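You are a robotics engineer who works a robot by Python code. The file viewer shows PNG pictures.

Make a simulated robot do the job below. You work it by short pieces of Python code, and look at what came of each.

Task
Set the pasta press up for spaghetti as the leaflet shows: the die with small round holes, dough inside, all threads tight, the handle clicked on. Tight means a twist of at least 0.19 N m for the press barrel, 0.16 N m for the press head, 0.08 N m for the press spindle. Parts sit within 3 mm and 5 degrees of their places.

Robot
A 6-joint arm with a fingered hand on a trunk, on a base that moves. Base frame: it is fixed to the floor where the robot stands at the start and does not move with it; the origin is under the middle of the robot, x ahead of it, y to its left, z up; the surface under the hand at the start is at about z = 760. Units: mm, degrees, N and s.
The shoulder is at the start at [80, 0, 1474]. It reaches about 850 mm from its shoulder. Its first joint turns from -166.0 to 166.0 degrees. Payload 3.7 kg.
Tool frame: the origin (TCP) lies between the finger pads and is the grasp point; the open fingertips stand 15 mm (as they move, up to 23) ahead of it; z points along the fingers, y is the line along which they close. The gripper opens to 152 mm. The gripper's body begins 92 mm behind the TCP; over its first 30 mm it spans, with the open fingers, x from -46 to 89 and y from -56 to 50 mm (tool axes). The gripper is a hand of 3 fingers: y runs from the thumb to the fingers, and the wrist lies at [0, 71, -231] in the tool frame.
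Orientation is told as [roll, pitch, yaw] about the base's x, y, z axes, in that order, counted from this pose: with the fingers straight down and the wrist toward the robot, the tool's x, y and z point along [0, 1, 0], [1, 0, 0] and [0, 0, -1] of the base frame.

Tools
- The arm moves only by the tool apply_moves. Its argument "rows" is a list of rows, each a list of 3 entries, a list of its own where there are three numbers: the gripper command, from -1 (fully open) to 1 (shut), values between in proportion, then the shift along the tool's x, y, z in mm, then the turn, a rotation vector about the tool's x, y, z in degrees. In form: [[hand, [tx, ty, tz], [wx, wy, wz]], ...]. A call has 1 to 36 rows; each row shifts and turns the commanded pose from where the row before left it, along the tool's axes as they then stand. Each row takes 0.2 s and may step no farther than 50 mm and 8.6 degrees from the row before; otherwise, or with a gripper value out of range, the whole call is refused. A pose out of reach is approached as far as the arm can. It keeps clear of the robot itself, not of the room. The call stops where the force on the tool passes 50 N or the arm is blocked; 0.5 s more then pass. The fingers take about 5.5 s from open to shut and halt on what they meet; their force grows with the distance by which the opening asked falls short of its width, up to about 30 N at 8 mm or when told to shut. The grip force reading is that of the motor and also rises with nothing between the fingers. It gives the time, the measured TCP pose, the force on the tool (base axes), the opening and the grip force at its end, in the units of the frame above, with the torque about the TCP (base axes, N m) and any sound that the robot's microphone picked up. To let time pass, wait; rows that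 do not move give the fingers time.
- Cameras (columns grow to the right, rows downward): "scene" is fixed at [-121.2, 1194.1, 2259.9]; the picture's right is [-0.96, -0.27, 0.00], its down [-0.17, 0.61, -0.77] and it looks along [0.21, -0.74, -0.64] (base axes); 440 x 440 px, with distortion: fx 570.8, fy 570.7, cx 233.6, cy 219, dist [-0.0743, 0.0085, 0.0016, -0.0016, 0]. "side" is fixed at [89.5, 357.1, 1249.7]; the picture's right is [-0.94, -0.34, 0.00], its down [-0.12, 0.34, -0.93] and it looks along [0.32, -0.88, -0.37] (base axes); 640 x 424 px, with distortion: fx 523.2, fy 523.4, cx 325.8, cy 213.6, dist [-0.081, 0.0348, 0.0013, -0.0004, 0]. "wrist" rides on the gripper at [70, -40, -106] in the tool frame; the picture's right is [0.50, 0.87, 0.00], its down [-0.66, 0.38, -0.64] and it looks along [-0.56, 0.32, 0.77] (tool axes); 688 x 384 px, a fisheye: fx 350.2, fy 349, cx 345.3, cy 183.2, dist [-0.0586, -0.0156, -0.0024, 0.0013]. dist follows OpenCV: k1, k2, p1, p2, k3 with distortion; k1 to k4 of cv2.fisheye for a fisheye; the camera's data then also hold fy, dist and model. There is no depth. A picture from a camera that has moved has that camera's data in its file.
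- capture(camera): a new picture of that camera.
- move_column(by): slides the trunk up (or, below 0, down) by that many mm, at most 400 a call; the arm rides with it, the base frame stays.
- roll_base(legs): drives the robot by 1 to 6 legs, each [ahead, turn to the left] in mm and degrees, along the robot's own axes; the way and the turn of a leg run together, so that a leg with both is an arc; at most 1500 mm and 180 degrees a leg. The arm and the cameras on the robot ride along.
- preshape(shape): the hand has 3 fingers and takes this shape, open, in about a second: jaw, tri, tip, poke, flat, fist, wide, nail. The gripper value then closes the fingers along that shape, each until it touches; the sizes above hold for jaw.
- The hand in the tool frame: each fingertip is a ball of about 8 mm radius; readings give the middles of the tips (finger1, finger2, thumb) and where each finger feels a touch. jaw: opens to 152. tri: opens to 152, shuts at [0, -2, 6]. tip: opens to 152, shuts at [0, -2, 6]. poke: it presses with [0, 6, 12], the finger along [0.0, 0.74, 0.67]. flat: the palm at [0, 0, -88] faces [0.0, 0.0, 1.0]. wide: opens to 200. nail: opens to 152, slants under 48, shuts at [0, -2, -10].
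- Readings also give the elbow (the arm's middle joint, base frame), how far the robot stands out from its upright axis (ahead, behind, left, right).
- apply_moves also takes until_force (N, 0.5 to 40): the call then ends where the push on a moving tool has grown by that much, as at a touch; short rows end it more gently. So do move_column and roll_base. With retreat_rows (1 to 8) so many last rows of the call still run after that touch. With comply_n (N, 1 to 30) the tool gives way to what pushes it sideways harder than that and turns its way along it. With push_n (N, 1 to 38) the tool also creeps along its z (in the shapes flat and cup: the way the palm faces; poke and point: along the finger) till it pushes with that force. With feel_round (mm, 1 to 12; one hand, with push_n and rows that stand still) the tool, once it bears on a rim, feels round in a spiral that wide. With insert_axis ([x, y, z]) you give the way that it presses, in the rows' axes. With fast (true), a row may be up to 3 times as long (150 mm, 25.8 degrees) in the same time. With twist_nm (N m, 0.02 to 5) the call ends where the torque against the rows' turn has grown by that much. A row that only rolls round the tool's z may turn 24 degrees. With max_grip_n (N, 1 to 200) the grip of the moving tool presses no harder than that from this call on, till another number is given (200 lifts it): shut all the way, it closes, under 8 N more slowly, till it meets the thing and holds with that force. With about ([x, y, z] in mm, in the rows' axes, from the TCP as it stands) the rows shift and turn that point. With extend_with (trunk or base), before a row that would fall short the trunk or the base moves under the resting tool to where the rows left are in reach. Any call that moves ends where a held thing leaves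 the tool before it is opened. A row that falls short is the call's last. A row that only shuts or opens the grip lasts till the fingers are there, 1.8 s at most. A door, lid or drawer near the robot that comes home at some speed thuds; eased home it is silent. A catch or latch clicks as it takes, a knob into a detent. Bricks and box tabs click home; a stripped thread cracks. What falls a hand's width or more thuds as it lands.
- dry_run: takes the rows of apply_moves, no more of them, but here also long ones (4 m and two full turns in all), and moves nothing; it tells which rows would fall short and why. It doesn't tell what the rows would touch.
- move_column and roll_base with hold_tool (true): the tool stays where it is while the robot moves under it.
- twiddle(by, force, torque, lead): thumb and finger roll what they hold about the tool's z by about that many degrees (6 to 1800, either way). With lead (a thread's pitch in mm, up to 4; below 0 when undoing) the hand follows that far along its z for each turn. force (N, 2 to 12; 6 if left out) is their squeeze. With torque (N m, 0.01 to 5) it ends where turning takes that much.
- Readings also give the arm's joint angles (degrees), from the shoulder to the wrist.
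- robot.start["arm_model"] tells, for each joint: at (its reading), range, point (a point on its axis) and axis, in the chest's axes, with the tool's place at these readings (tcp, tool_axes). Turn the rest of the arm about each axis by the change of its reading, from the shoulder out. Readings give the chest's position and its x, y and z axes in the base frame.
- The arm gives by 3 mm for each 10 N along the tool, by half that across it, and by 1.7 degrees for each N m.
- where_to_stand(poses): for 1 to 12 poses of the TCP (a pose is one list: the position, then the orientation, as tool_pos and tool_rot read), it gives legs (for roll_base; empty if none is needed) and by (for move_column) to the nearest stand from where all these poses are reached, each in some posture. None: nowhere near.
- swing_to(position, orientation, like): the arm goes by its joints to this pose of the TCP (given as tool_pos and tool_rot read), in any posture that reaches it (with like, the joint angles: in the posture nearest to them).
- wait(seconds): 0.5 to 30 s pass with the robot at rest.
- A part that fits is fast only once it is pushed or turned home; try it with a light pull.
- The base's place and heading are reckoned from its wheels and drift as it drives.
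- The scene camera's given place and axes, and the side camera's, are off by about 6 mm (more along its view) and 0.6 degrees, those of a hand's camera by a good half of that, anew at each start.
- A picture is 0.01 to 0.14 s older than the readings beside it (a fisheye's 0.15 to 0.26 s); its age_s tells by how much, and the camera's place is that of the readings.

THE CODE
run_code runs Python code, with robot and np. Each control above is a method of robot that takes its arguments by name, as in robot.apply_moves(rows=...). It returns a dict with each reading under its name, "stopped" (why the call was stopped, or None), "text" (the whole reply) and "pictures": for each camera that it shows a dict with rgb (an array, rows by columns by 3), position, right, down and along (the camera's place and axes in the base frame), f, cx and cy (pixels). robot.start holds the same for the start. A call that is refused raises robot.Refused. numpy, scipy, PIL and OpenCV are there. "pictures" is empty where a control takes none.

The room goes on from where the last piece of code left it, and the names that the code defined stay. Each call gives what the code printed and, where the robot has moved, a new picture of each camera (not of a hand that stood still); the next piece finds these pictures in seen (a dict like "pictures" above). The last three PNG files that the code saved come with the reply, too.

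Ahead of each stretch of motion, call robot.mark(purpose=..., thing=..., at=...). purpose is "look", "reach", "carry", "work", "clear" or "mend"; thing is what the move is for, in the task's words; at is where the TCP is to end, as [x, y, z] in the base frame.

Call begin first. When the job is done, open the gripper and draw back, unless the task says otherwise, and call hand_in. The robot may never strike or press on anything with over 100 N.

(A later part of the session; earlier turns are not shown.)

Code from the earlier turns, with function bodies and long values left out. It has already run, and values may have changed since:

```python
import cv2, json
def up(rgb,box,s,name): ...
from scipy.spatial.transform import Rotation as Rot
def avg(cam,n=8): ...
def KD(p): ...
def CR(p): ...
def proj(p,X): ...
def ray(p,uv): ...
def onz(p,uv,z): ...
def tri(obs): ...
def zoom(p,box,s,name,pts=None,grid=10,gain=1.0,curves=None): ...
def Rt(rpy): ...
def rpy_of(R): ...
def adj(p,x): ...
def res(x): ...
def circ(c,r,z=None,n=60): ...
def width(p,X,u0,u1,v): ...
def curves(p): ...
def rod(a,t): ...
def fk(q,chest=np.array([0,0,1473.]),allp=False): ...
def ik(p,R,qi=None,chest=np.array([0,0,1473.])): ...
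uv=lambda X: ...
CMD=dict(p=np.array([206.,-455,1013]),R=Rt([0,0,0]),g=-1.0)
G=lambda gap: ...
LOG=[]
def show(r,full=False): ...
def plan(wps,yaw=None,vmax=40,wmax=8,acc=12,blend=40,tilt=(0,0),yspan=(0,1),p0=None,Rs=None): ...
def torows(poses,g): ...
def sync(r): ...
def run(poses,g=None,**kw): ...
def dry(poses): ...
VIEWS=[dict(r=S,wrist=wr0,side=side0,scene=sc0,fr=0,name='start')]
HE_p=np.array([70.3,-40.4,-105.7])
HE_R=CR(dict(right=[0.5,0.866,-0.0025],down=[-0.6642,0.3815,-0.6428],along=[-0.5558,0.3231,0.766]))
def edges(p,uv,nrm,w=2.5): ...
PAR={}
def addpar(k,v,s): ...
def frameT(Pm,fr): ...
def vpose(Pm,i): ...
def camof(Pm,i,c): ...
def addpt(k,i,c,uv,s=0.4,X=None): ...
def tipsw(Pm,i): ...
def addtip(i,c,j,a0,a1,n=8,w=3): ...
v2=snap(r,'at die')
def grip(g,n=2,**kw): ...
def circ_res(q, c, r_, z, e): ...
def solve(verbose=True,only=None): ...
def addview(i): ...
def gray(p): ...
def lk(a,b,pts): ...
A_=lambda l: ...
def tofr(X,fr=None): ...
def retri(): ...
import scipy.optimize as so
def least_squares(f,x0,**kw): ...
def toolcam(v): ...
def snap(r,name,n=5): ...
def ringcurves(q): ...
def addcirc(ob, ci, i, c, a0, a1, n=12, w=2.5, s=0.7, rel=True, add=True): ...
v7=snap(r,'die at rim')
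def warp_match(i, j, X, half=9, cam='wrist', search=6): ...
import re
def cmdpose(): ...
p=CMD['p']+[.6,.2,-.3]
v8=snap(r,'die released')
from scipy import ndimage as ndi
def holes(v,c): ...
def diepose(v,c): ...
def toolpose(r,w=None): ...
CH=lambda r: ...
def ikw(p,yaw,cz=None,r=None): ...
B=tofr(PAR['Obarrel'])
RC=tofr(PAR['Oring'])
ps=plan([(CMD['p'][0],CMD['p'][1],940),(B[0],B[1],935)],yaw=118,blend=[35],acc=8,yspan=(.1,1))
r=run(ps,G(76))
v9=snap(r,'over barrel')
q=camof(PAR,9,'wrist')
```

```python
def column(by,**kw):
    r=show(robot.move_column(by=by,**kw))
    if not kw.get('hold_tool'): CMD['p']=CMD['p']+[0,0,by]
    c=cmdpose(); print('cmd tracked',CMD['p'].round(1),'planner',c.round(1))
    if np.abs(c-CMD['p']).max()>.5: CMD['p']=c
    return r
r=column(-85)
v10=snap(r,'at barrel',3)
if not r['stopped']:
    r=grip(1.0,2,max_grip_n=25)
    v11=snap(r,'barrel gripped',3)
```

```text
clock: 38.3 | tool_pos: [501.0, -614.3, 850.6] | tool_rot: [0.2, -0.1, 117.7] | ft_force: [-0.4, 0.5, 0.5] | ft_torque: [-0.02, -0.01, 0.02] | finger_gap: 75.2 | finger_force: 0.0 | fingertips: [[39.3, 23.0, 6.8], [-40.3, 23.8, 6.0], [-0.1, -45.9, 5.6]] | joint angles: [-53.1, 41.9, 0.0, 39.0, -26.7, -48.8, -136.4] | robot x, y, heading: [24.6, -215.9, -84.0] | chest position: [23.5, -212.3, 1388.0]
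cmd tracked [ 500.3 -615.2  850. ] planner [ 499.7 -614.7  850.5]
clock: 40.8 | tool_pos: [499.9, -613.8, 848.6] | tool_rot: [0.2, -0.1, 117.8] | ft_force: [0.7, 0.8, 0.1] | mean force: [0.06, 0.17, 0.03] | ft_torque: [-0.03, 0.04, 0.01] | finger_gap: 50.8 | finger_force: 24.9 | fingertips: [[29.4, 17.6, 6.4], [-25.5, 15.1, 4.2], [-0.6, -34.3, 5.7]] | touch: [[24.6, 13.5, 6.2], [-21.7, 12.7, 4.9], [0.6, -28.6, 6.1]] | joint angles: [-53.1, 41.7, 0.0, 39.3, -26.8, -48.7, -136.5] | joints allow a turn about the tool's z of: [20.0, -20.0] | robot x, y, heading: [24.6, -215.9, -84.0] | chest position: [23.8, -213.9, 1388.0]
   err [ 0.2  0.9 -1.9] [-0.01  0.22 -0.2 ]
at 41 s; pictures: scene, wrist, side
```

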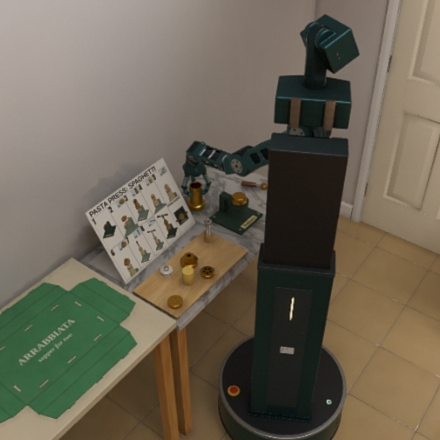

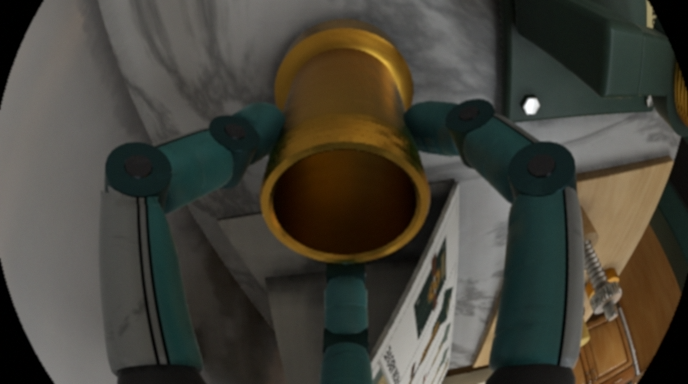

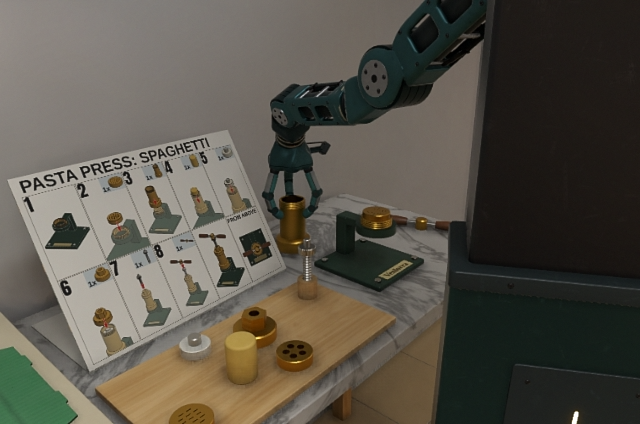

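```python
robot.mark(purpose='carry',thing='press barrel',at=[308,-579,957])
r=column(88)
if r['finger_gap']>45 and not r['stopped']:
    ps=plan([(CMD['p'][0]-40,CMD['p'][1]+7,992),(RC[0]-.3,RC[1]-.2,992),(RC[0]-.3,RC[1]-.2,982)],yaw=108,vmax=25,acc=5,blend=[40,25]); dry(ps)
    r=run(ps)
    v12=snap(r,'barrel over ring')
    zoom(v12['wrist'],(230,0,460,280),5,'a.png',gain=1.7)
    zoom(v10['wrist'],(230,0,460,280),5,'b.png',gain=1.7)
    zoom(v12['side'],(335,135,420,245),11,'c.png',gain=1.6)
```

```text
clock: 42.5 | tool_pos: [500.3, -615.7, 939.1] | tool_rot: [0.2, -0.2, 117.7] | ft_force: [-0.6, -0.6, -6.8] | ft_torque: [0.0, -0.04, -0.01] | finger_gap: 50.2 | finger_force: 25.0 | fingertips: [[29.4, 17.6, 6.4], [-25.8, 15.1, 5.3], [-0.6, -34.3, 5.7]] | touch: [[25.2, 14.0, 6.2], [-21.0, 11.3, 5.2], [1.4, -29.1, 6.3]] | joint angles: [-53.0, 41.7, 0.0, 39.6, -26.5, -49.1, -136.8] | robot x, y, heading: [24.6, -215.9, -84.0] | chest position: [24.8, -215.1, 1474.7]
cmd tracked [ 499.7 -614.7  938.5] planner [ 499.7 -614.4  938.5]
14 every row is in reach
fingertips at the last pose, as now bent (base frame): [[275.0, -572.0, 976.0], [327.0, -557.0, 977.0], [319.0, -611.0, 976.0]]
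clock: 45.7 | tool_pos: [306.4, -580.1, 982.2] | tool_rot: [0.2, 0.0, 108.4] | ft_force: [0.1, 0.0, -7.3] | ft_torque: [0.05, 0.01, 0.0] | finger_gap: 50.2 | finger_force: 25.3 | fingertips: [[29.4, 17.6, 6.4], [-25.8, 15.1, 5.3], [-0.6, -34.3, 5.7]] | touch: [[25.1, 14.4, 5.5], [-21.4, 12.5, 4.9], [0.5, -29.1, 5.9]] | joint angles: [-42.8, 7.6, 0.0, 105.6, -19.7, -78.1, -151.3] | joints allow a turn about the tool's z of: [70.0, -10.0] | robot x, y, heading: [24.6, -215.9, -84.0] | chest position: [23.9, -214.5, 1476.1]
   err [-1.4 -0.9  0.2] [-0.06  0.19  0.4 ]
at 46 s; pictures: scene, wrist, side, a.png, b.png, c.png
```

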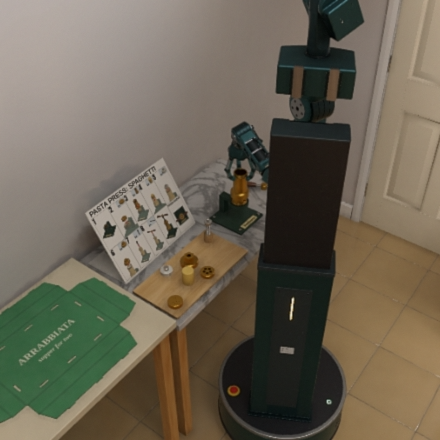

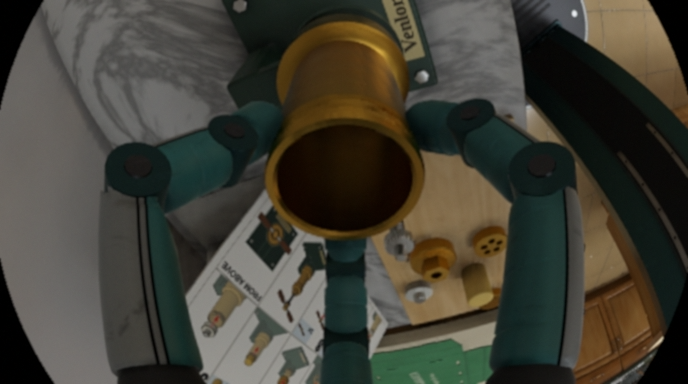

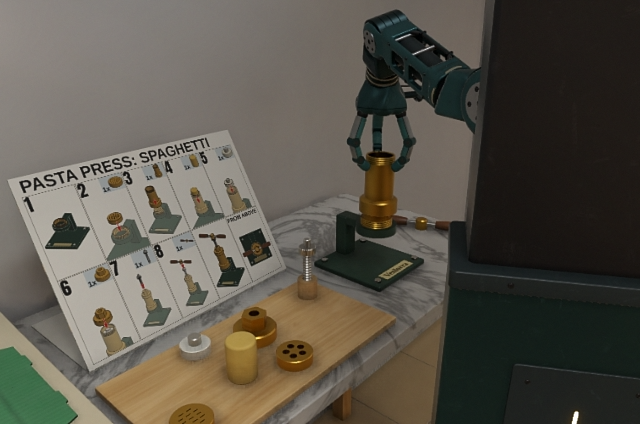

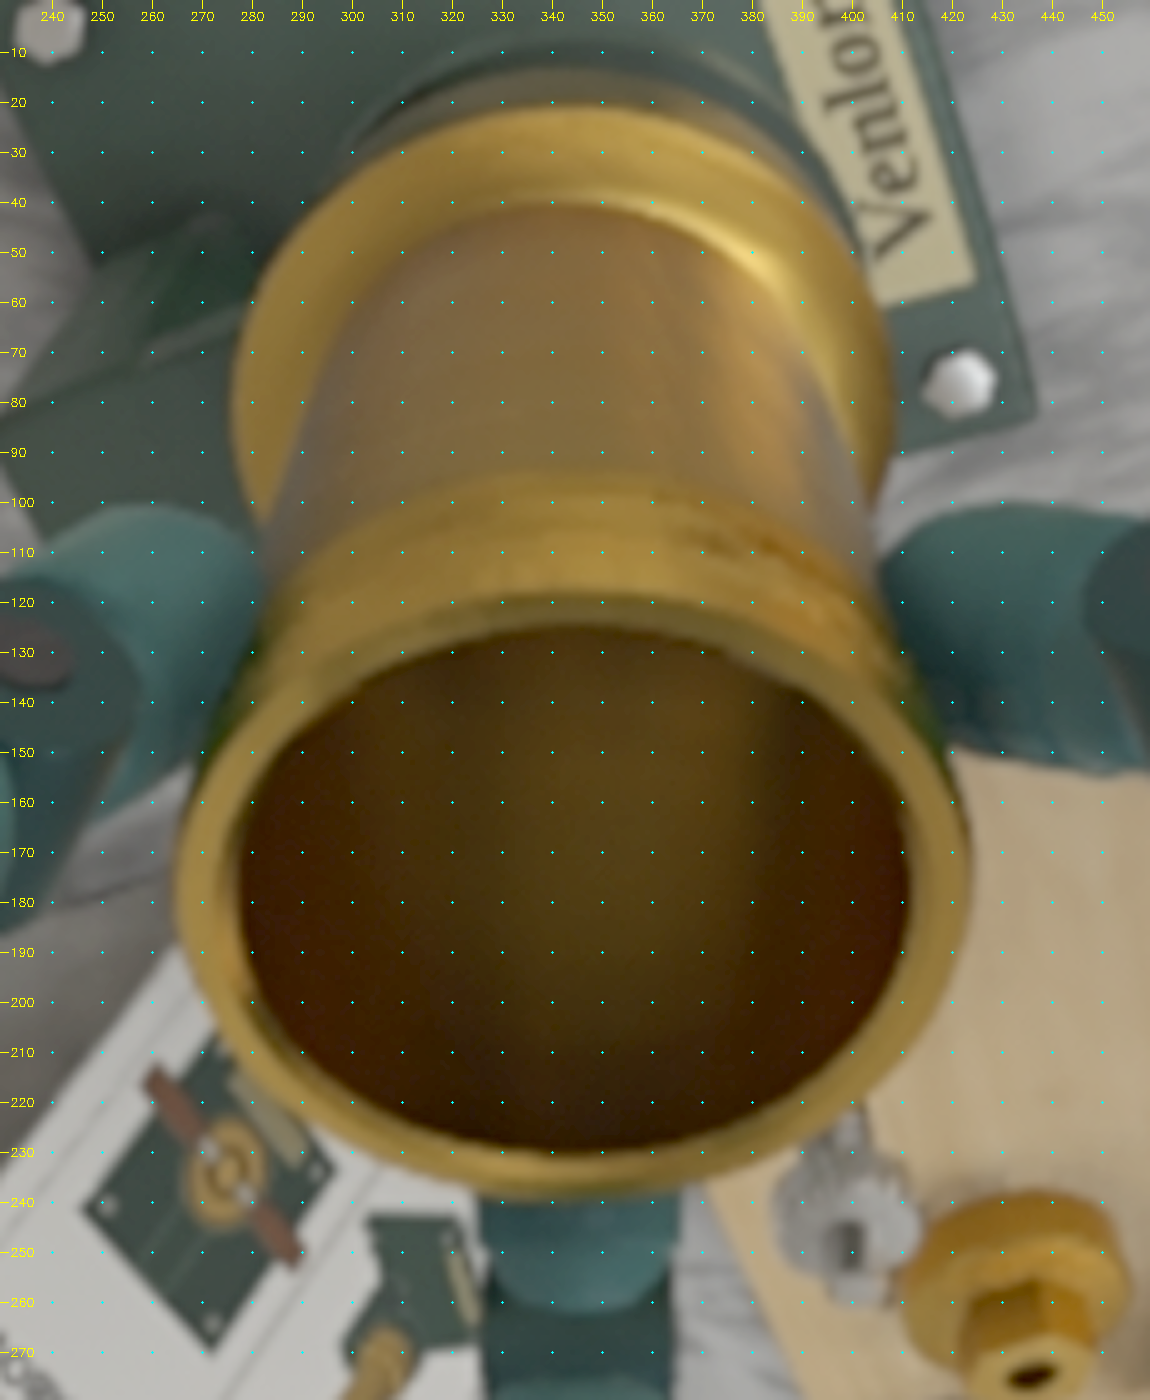

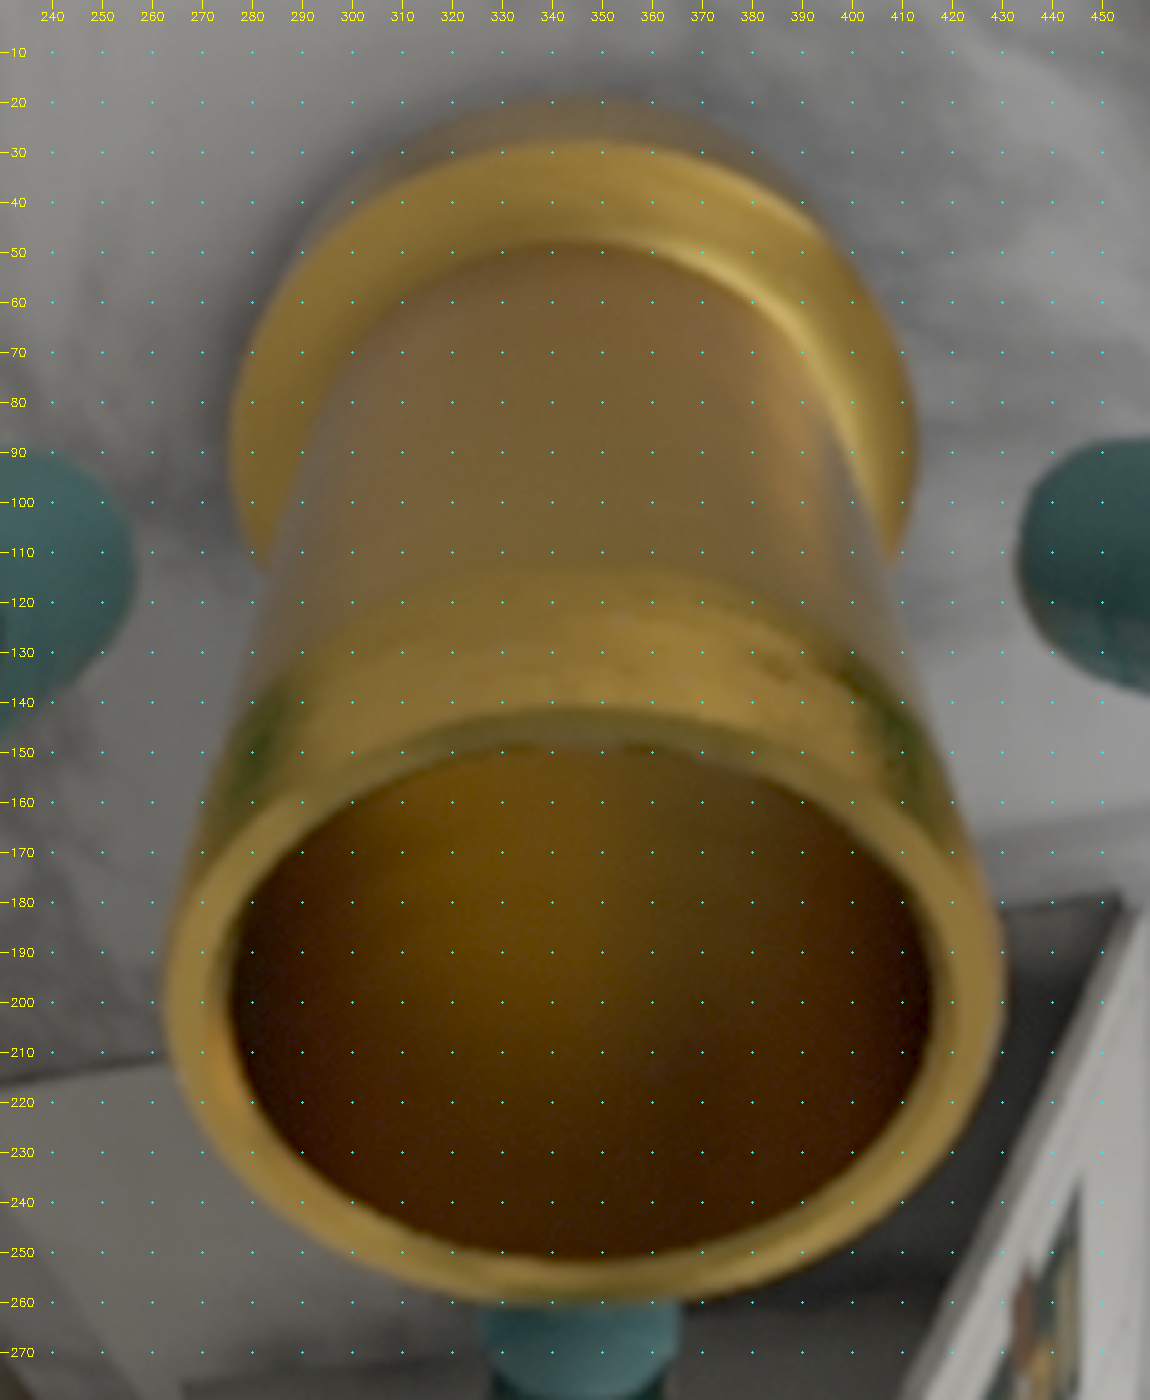

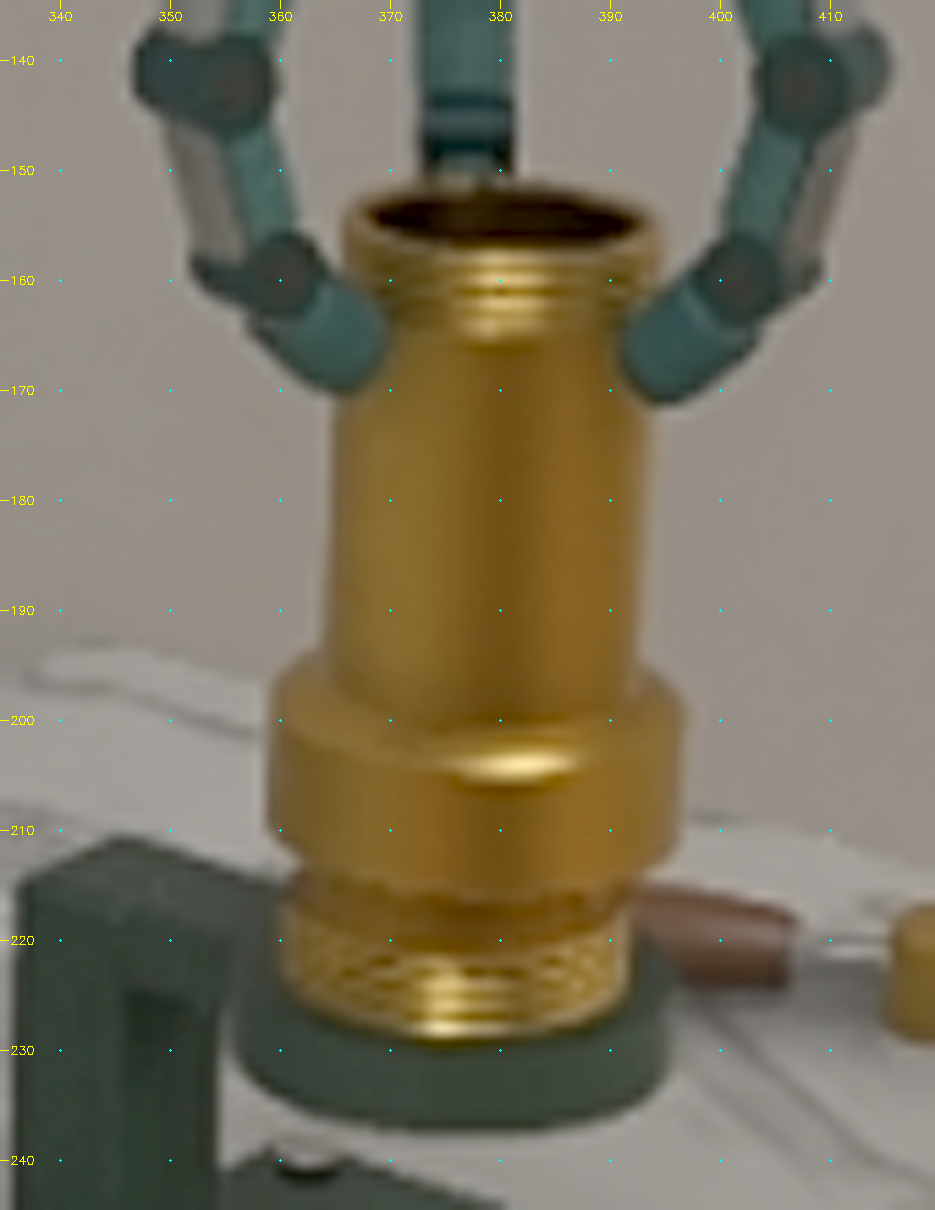

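```python
def fitcirc(q,c,r_,z,arcs,free='xyz',w=2.5,its=2):
    c=np.array(c,float)
    for it in range(its):
        d=q['position'][:2]-c; a=np.radians(np.concatenate([np.arange(a0,a1+1,8) for a0,a1 in arcs]))+np.arctan2(d[1],d[0])
        P_=lambda a:proj(q,np.c_[c[0]+r_*np.cos(a),c[1]+r_*np.sin(a),np.full(len(a),z)])
        t=P_(a+.01)-P_(a-.01); t/=np.linalg.norm(t,axis=1)[:,None]
        e=edges(q,P_(a),np.c_[t[:,1],-t[:,0]],w if it==0 else min(w,1.5))
        def un(x): return x[:2],(x[2] if 'r' in free else r_),(x[2] if 'z' in free else z)
        s=so.least_squares(lambda x:circ_res(q,*un(x),e),np.r_[c,z if 'z' in free else r_],loss='soft_l1',f_scale=.5)
        c,r_,z=un(s.x)
    return c.round(2),round(r_,2),round(z,2),s.fun.std().round(2)
w_=robot.capture(camera='wrist')['pictures']['wrist']
t10,t12,tn=toolcam(v10),toolcam(v12),toolcam(dict(wrist=w_))
a=fitcirc(t10,(0,0),27.3,21,[(80,280)],'xyr',5); print('ref top',a)
b=fitcirc(t10,(0,0),35.3,-63,[(60,100),(-100,-60)],'xyr',3); print('ref collar',b)
c=fitcirc(t10,(0,0),26.5,-57,[(-50,50)],'xy',4); print('ref neck',c)
for t_ in(t12,tn):
    print('top',fitcirc(t_,(0,0),a[1],12,[(80,280)],'xyz',5))
    print('collar',fitcirc(t_,(0,0),b[1],-72,[(60,100),(-100,-60)],'xy',4)); print('neck',fitcirc(t_,(0,0),26.5,-66,[(-50,50)],'xy',4))
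print(vpose(PAR,10)[0],PAR['Obarrel'],vpose(PAR,12)[0],PAR['Oring'])
q=camof(PAR,12,'wrist'); print(proj(q,[PAR['XboltA'],PAR['XboltD'],PAR['Xl2'],PAR['Xhead']]).round(1))
```

```text
ref top (array([0.69, 0.21]), np.float64(27.42), 21, np.float64(0.5))
ref collar (array([2.12, 1.59]), np.float64(36.17), -63, np.float64(0.26))
ref neck (array([2.66, 0.2 ]), 26.5, -57, np.float64(0.86))
top (array([1.89, 1.69]), np.float64(27.42), np.float64(11.49), np.float64(0.65))
collar (array([3.  , 3.35]), np.float64(36.17), -72, np.float64(0.39))
neck (array([2.11, 0.48]), 26.5, -66, np.float64(1.14))
top (array([1.85, 1.67]), np.float64(27.42), np.float64(11.4), np.float64(0.63))
collar (array([2.98, 3.37]), np.float64(36.17), -72, np.float64(0.39))
neck (array([1.98, 0.66]), 26.5, -66, np.float64(1.07))
[ 511.75643004 -601.54954657  850.71786874] [ 511.26898765 -603.27938756] [ 317.33280608 -571.65778851  981.89580602] [ 318.41104952 -570.96019804]
[[421.   76.2]
 [238.7   4.5]
 [424.7  55. ]
 [436.  274.6]]
at 46 s; pictures: none, as the robot has not moved
```

```python
def run(poses,g=None,**kw):
    g=CMD['g'] if g is None else g
    rows=torows(poses,g); r=show(robot.apply_moves(rows=rows,**kw)); CMD['g']=rows[-1][0]
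    if r['stopped'] or 'push_n' in kw or 'comply_n' in kw:
        turn=np.abs(np.array([x[2] for x in rows])).sum()>.01
        CMD['R']=Rt([0,0,r['tool_rot'][2]]) if (turn and r['stopped']) else poses[-1][1]
        CMD['p']=cmdpose(); print('   cmd now',CMD['p'].round(1))
    else:
        CMD['p'],CMD['R']=poses[-1]; print('   err',(np.array(r['tool_pos'])-CMD['p']).round(1))
    return r
c=CMD['p']+[2.4,3.2,0]
r=run(plan([(c[0],c[1],981),(c[0],c[1],958)],vmax=3,blend=2),until_force=5,max_grip_n=30)
v13=snap(r,'barrel on ring')
zoom(v13['wrist'],(230,0,460,280),5,'a.png',gain=1.7)
zoom(v13['side'],(335,135,420,245),11,'c.png',gain=1.6)
t_=toolcam(v13); print('top',fitcirc(t_,(2,2),27.42,12,[(80,280)],'xyz',5)); print('collar',fitcirc(t_,(2,2),36.17,-72,[(60,100),(-100,-60)],'xy',4))
```

```text
clock: 47.7 | tool_pos: [308.5, -575.5, 967.8] | tool_rot: [0.3, 0.0, 108.4] | ft_force: [-1.9, -0.9, -5.3] | ft_torque: [0.03, 0.08, -0.02] | finger_gap: 50.2 | finger_force: 29.9 | fingertips: [[29.4, 17.6, 6.4], [-24.7, 13.5, 4.4], [-0.6, -34.3, 5.7]] | touch: [[24.2, 13.8, 6.0], [-21.1, 11.5, 4.8], [1.5, -28.8, 5.2]] | joint angles: [-43.8, 7.1, 0.0, 103.3, -20.6, -75.9, -149.5] | joints allow a turn about the tool's z of: [70.0, -20.0] | robot x, y, heading: [24.6, -215.9, -84.0] | chest position: [23.7, -215.1, 1474.5] | stopped in row 8: the force on the tool changed by as much as was asked; the commanded pose now lies on the row's line, as far along as the tool got
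   cmd now [ 310.5 -575.6  967.8]
top (array([2.06, 1.34]), 27.42, np.float64(11.6), np.float64(0.63))
collar (array([3.78, 3.08]), 36.17, -72, np.float64(0.42))
at 48 s; pictures: scene, wrist, side, a.png, c.png
```

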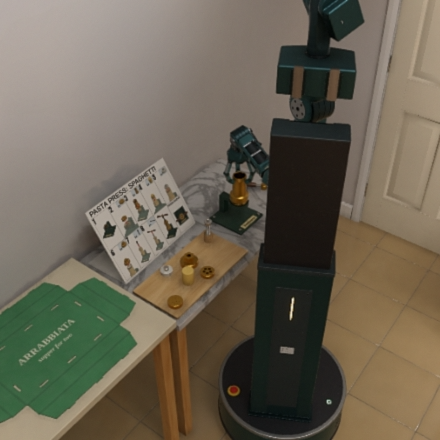

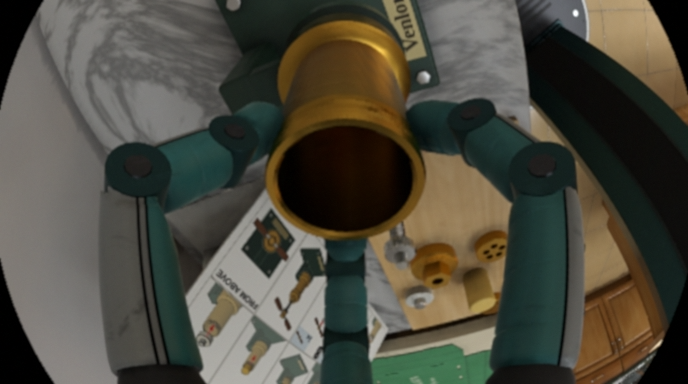

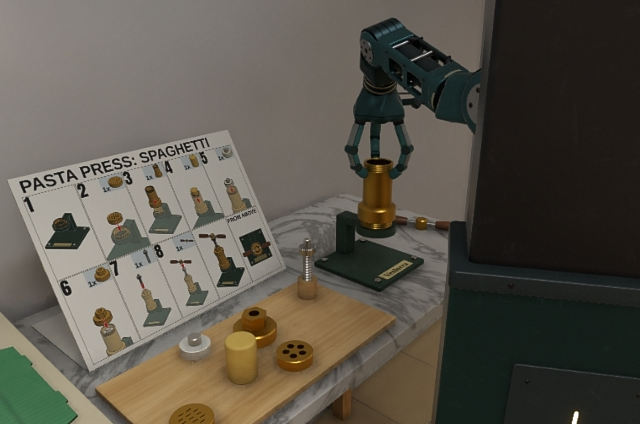

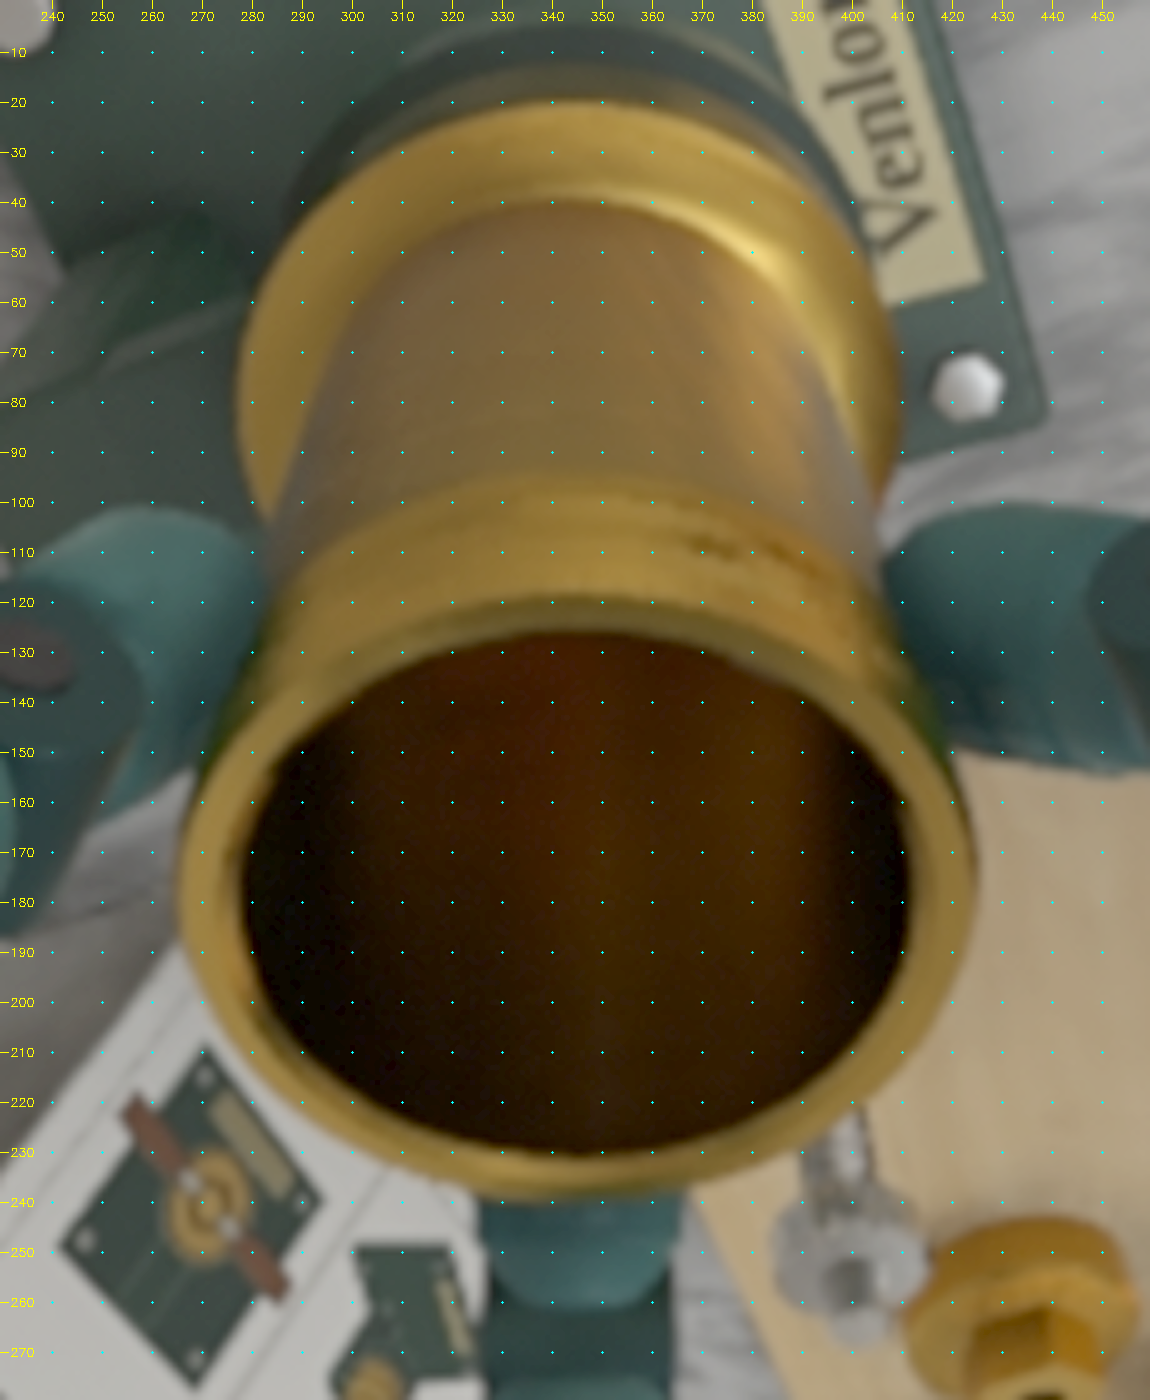

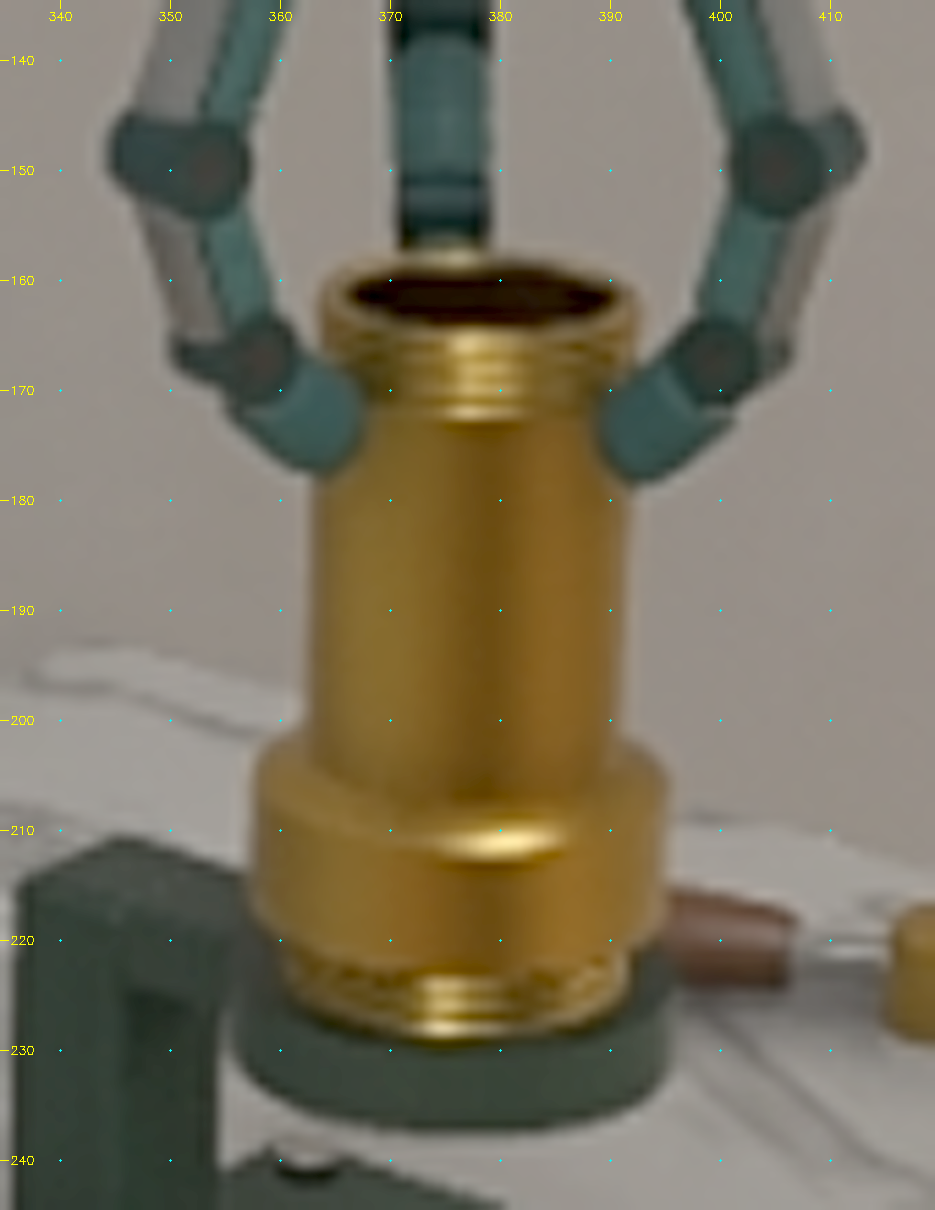

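```python
r=run([(CMD['p']+[-1.0,-.7,-1.3],CMD['R'])]*3)
robot.mark(purpose='work',thing='press barrel',at=[308,-579,955])
r=show(robot.twiddle(by=180,force=8,torque=0.25,lead=3),True)
v14=snap(r,'barrel started')
zoom(v14['wrist'],(230,0,460,280),4,'a.png',gain=1.7)
zoom(v14['side'],(335,135,420,245),11,'c.png',gain=1.6)
t_=toolcam(v14); print('top',fitcirc(t_,(2,2),27.42,12,[(80,280)],'xyz',5)); print('collar',fitcirc(t_,(2,2),36.17,-72,[(60,100),(-100,-60)],'xy',4))
print(cmdpose(),CMD['p'])
```

```text
clock: 48.8 | tool_pos: [308.5, -575.5, 967.7] | tool_rot: [0.3, 0.0, 108.4] | ft_force: [-0.4, -0.2, -2.7] | mean force: [-1.72, 0.32, -3.12] | ft_torque: [0.06, 0.04, -0.02] | finger_gap: 50.1 | finger_force: 29.7 | fingertips: [[29.4, 17.6, 6.4], [-24.7, 13.5, 4.4], [-0.6, -34.3, 5.7]] | touch: [[25.4, 13.7, 5.8], [-21.4, 11.6, 5.2], [1.2, -28.6, 5.1]] | joint angles: [-43.7, 7.0, 0.0, 103.4, -20.5, -75.8, -149.6] | joints allow a turn about the tool's z of: [70.0, -20.0] | robot x, y, heading: [24.6, -215.9, -84.0] | chest position: [23.9, -214.8, 1474.5]
   err [-1.   0.8  1.2]
clock: 70.9 | tool_pos: [308.0, -579.5, 968.9] | tool_rot: [0.0, 0.0, 77.6] | ft_force: [-0.4, 0.7, -0.3] | mean force: [-0.09, 0.16, -0.61] | ft_torque: [0.0, 0.01, 0.02] | finger_gap: 63.6 | finger_force: 0.1 | shape: tip | fingertips: [[35.2, 19.5, 6.3], [-35.1, 20.1, 5.6], [-0.4, -40.3, 6.4]] | joint angles: [-47.0, 11.6, 0.0, 97.0, -35.8, -89.5, -120.3] | elbow: [111.9, -355.3, 1147.6] | trunk travel left (down, up): [-836.0, 4.0] | robot x, y, heading: [24.6, -215.9, -84.0] | stands out: [471.0, 268.0, 322.0, 304.0] | chest position: [23.9, -213.3, 1475.7] | chest axes: [[0.1084, -0.9941, 0.0], [0.9941, 0.1084, -0.0001], [0.0001, 0.0, 1.0]] | fingers rolled: 180.0 | strokes: 4
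top (array([3.7 , 2.13]), 27.42, np.float64(11.6), np.float64(1.04))
collar (array([1.24, 0.91]), 36.17, -72, np.float64(0.19))
[ 306.72167927 -578.14232185  966.76666667] [ 309.52571467 -576.26321649  966.53333333]
at 71 s; pictures: scene, wrist, side, a.png, c.png
```

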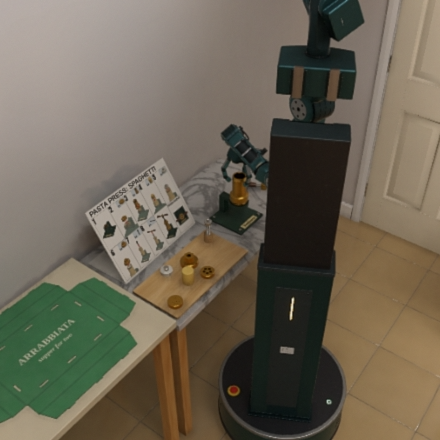

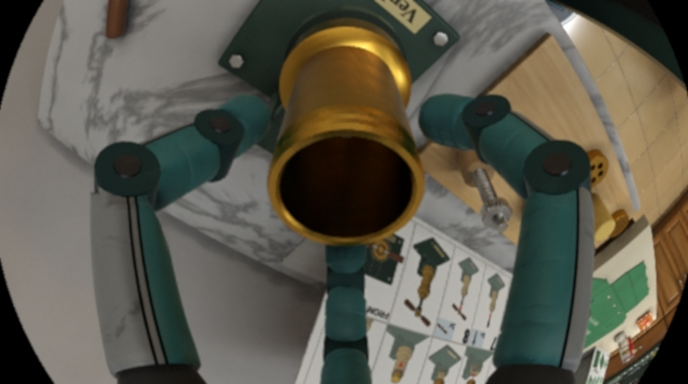

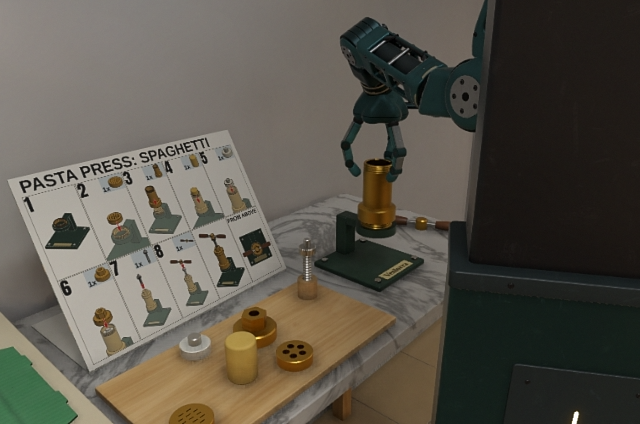

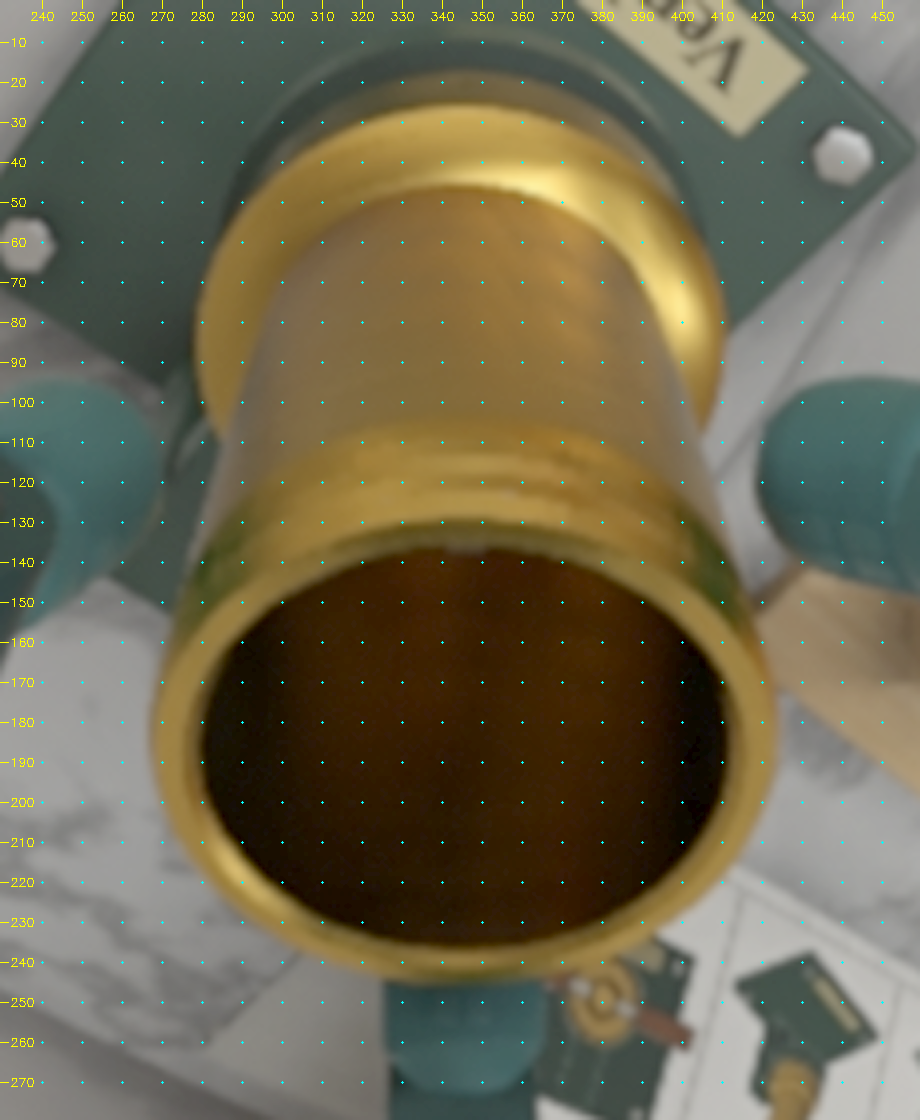

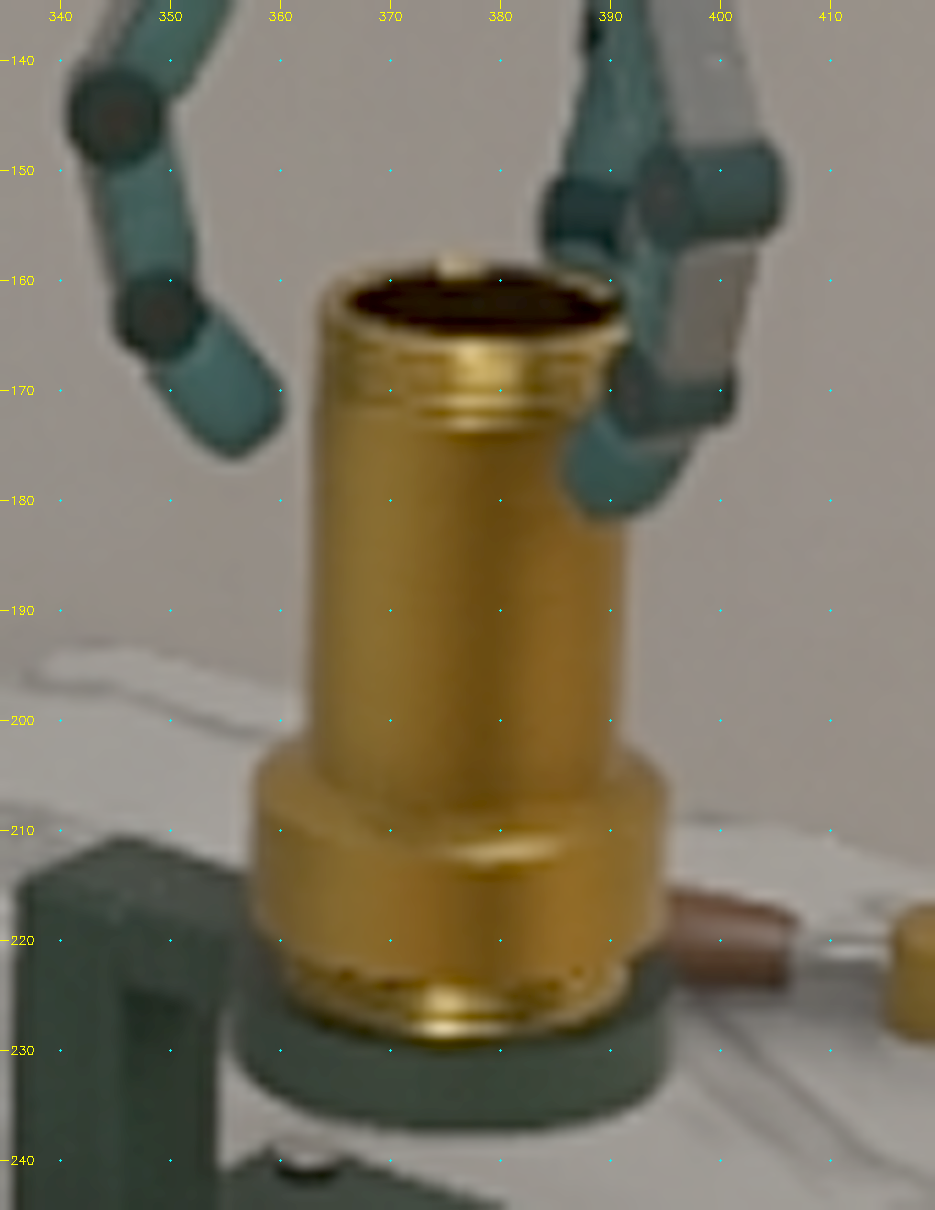

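```python
print(LOG[-1]['stopped'],{k:v for k,v in LOG[-1].items() if k not in('text','pictures')}.keys())
def cmdyaw(y0):
    # commanded heading from the planner's answer for a long side step (nothing moves)
    W=[np.array(json.loads(re.search(r'\[\[.*\]\]',robot.dry_run(rows=[[CMD['g'],d,[0,0,0]]])['text']).group(0))).mean(0) for d in ([100,0,0],[-100,0,0],[0,100,0],[0,-100,0])]
    x=(W[0]-W[1])/200; y=(W[2]-W[3])/200; return rpy_of(CR(dict(right=x,down=y,along=np.cross(x,y))).T)
CMD['g']=G(63); e=cmdyaw(78); print(e); CMD['R']=Rt([0,0,e[2]]); CMD['p']=cmdpose(); print(CMD['p'],RC)
def barreltop(v,z0):
    q=camof(PAR,v['i'],'wrist'); best=None
    for dz in(-3,0,3):
        a=fitcirc(q,PAR['Oring'],27.42,z0+dz,[(80,150),(210,280)],'xyz',4)
        if best is None or a[3]<best[3]: best=a
    # height again with the centre held on the axis, from the near edge of the bore
    return best
for v in(v13,v14): print(barreltop(v,979),vpose(PAR,v['i'])[0])
for z in(967,955,1000,1050,1090):
    ok=[y for y in range(0,135,2) if ikw((RC[0],RC[1],z),y,1478)[2]>=3]; print(z,min(ok),max(ok))
def sideshift(a,b,box):
    x0,y0,x1,y1=box; A=gray(a['side']).astype(np.float32); Bm=gray(b['side']).astype(np.float32)
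    m=cv2.matchTemplate(Bm[y0-12:y1+12,x0-3:x1+3],A[y0:y1,x0:x1],cv2.TM_CCOEFF_NORMED); y,x=np.unravel_index(m.argmax(),m.shape)
    W=np.float32([[1,0,x0+x-3],[0,1,y0+y-12]]); c,W=cv2.findTransformECC(A[y0:y1,x0:x1],Bm,W,cv2.MOTION_TRANSLATION,(3,60,1e-5),None,1)
    return (W[:,2]-[x0,y0]).round(2),round(c,3)
print(sideshift(v13,v14,(366,159,386,166)))
print(np.diff(proj(camof(PAR,0,'side'),[[*PAR['Oring'],980],[*PAR['Oring'],970]]),axis=0)/10)
```

```text
None dict_keys(['stopped', 'clock', 'tool_pos', 'tool_rot', 'ft_force', 'mean force', 'ft_torque', 'finger_gap', 'finger_force', 'shape', 'fingertips', 'joint angles', 'elbow', 'trunk travel left (down, up)', 'robot x, y, heading', 'stands out', 'chest position', 'chest axes', 'fingers rolled', 'strokes'])
[ 0.28640118 -0.09549442 77.62128144]
[ 306.84123395 -578.08398729  966.76666667] [ 308.12522174 -578.953849      0.        ]
(array([ 318.37, -570.11]), 27.42, np.float64(979.57), np.float64(0.34)) [ 319.92055113 -568.04387122  968.02564956]
(array([ 318.83, -570.63]), 27.42, np.float64(980.06), np.float64(0.42)) [ 318.06420413 -570.92023277  968.33696086]
967 36 124
955 32 124
1000 46 124
1050 60 122
1090 72 120
(array([-0.17,  0.69]), 0.957)
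[[-0.0205467   0.51250015]]
at 71 s; pictures: scene, wrist, side
```

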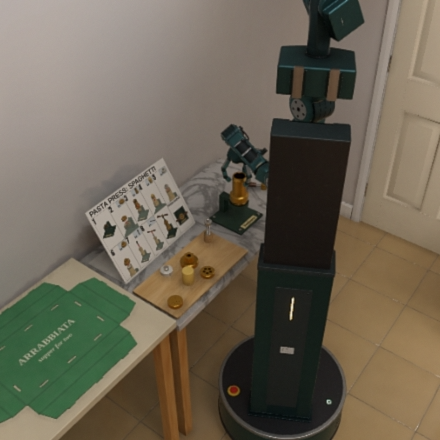

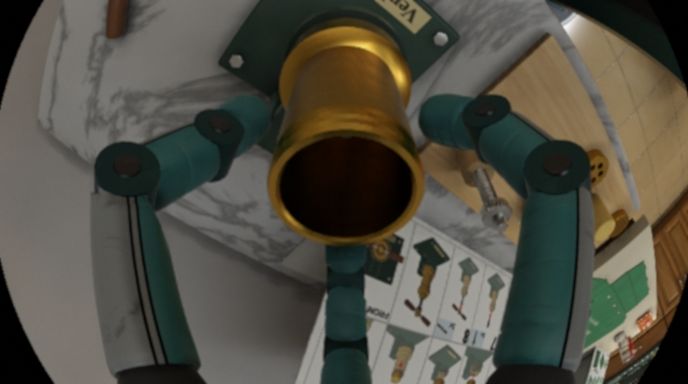

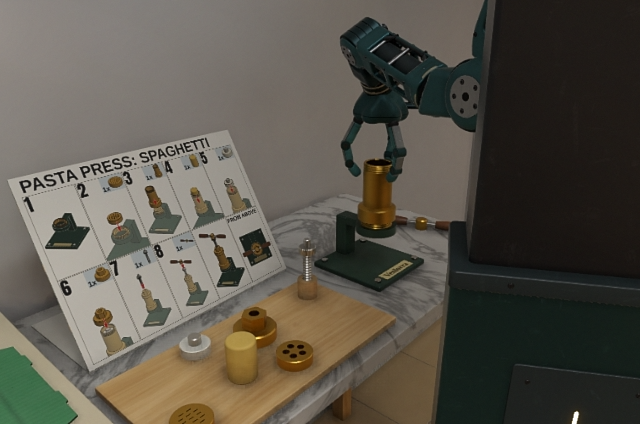

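```python
AXIS=np.array([307.7,-578.7])
def brief(r):
    LOG.append(r); print('t',r['clock'],r['tool_pos'],r['tool_rot'],'F',r['ft_force'],'T',r['ft_torque'],'gap',r['finger_gap'],r['finger_force'],'|',' | '.join(l for l in r['text'].split('\n') if not l.startswith(('clock','tool_','ft_','finger_','shape','joint','elbow','trunk','robot x','stands','chest','touch','fingertips')))); return r
def yawprof(d,wmax=23.5):
    # first and last rows are small, so they may carry a shift
    a=abs(d)
    if a<=16: st=[a/2,a/2]
    else:
        n=int(np.ceil((a-16)/wmax)); st=[8]+[(a-16)/n]*n+[8]
    return np.sign(d)*np.cumsum(st)
def swing(y1,p1,wmax=23.5):
    y0=rpy_of(CMD['R'])[2]; ys=y0+yawprof(y1-y0,wmax); p0=CMD['p']; pm=(p0+np.array(p1))/2
    return [(pm,Rt([0,0,y])) for y in ys[:-1]]+[(np.array(p1,float),Rt([0,0,y1]))]
_show=show
def stroke(yhi,ylo,z,pitch,gopen,grip_n,twist,wmax=23.5):
    global show
    show=brief
    try:
        ps=[];gs=[]
        if CMD['g']>G(gopen)+.02: ps.append((CMD['p'],CMD['R'])); gs.append(G(gopen))
        b=swing(yhi,[*AXIS,z]); ps+=b+[b[-1]]; gs+=[G(gopen)]*len(b)+[1]
        r=run(ps,gs,max_grip_n=grip_n)
        if r['stopped']: return r
        return run(swing(ylo,[*AXIS,z-pitch*(yhi-ylo)/360],wmax),1,twist_nm=twist)
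    finally: show=_show
robot.mark(purpose='work',thing='press barrel',at=[308,-579,948])
r=stroke(121,36,958,3,62,14,0.12); print(r['text'])
v15=snap(r,'stroke 1'); print(sideshift(v14,v15,(366,159,386,166)))
```

```text
t 73.1 [307.5, -578.9, 957.9] [0.2, 0.0, 121.1] F [-0.1, -0.9, -0.4] T [0.01, 0.0, 0.0] gap 50.7 13.9 | 
   err [-0.2 -0.2 -0.1]
t 74.5 [307.9, -578.2, 956.8] [0.2, 0.3, 35.8] F [-1.0, -0.6, 0.4] T [-0.01, -0.06, 0.03] gap 50.7 13.9 | 
   err [ 0.2  0.5 -0.5]
clock: 74.5
tool_pos: [307.9, -578.2, 956.8]
tool_rot: [0.2, 0.3, 35.8]
ft_force: [-1.0, -0.6, 0.4]
ft_torque: [-0.01, -0.06, 0.03]
finger_gap: 50.7
finger_force: 13.9
shape: tip
fingertips: [[29.0, 17.0, 5.4], [-29.4, 16.7, 6.4], [-0.1, -31.7, 5.8]]
touch: [[24.2, 14.0, 6.9], [-24.2, 13.7, 6.0], [0.3, -26.6, 5.9]]
joint angles: [-47.4, 20.1, 0.0, 82.0, -41.0, -110.8, -84.3]
elbow: [152.6, -381.1, 1167.2]
joints allow a turn about the tool's z of: [0.0, -90.0]
trunk travel left (down, up): [-836.0, 4.0]
robot x, y, heading: [24.6, -215.9, -84.0]
stands out: [445.0, 268.0, 367.0, 304.0]
chest position: [24.2, -213.7, 1475.7]
chest axes: [[0.1083, -0.9941, -0.0004], [0.9941, 0.1083, -0.0003], [0.0003, -0.0003, 1.0]]
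(array([-1.14, -0.28]), 0.707)
at 74 s; pictures: scene, wrist, side
```

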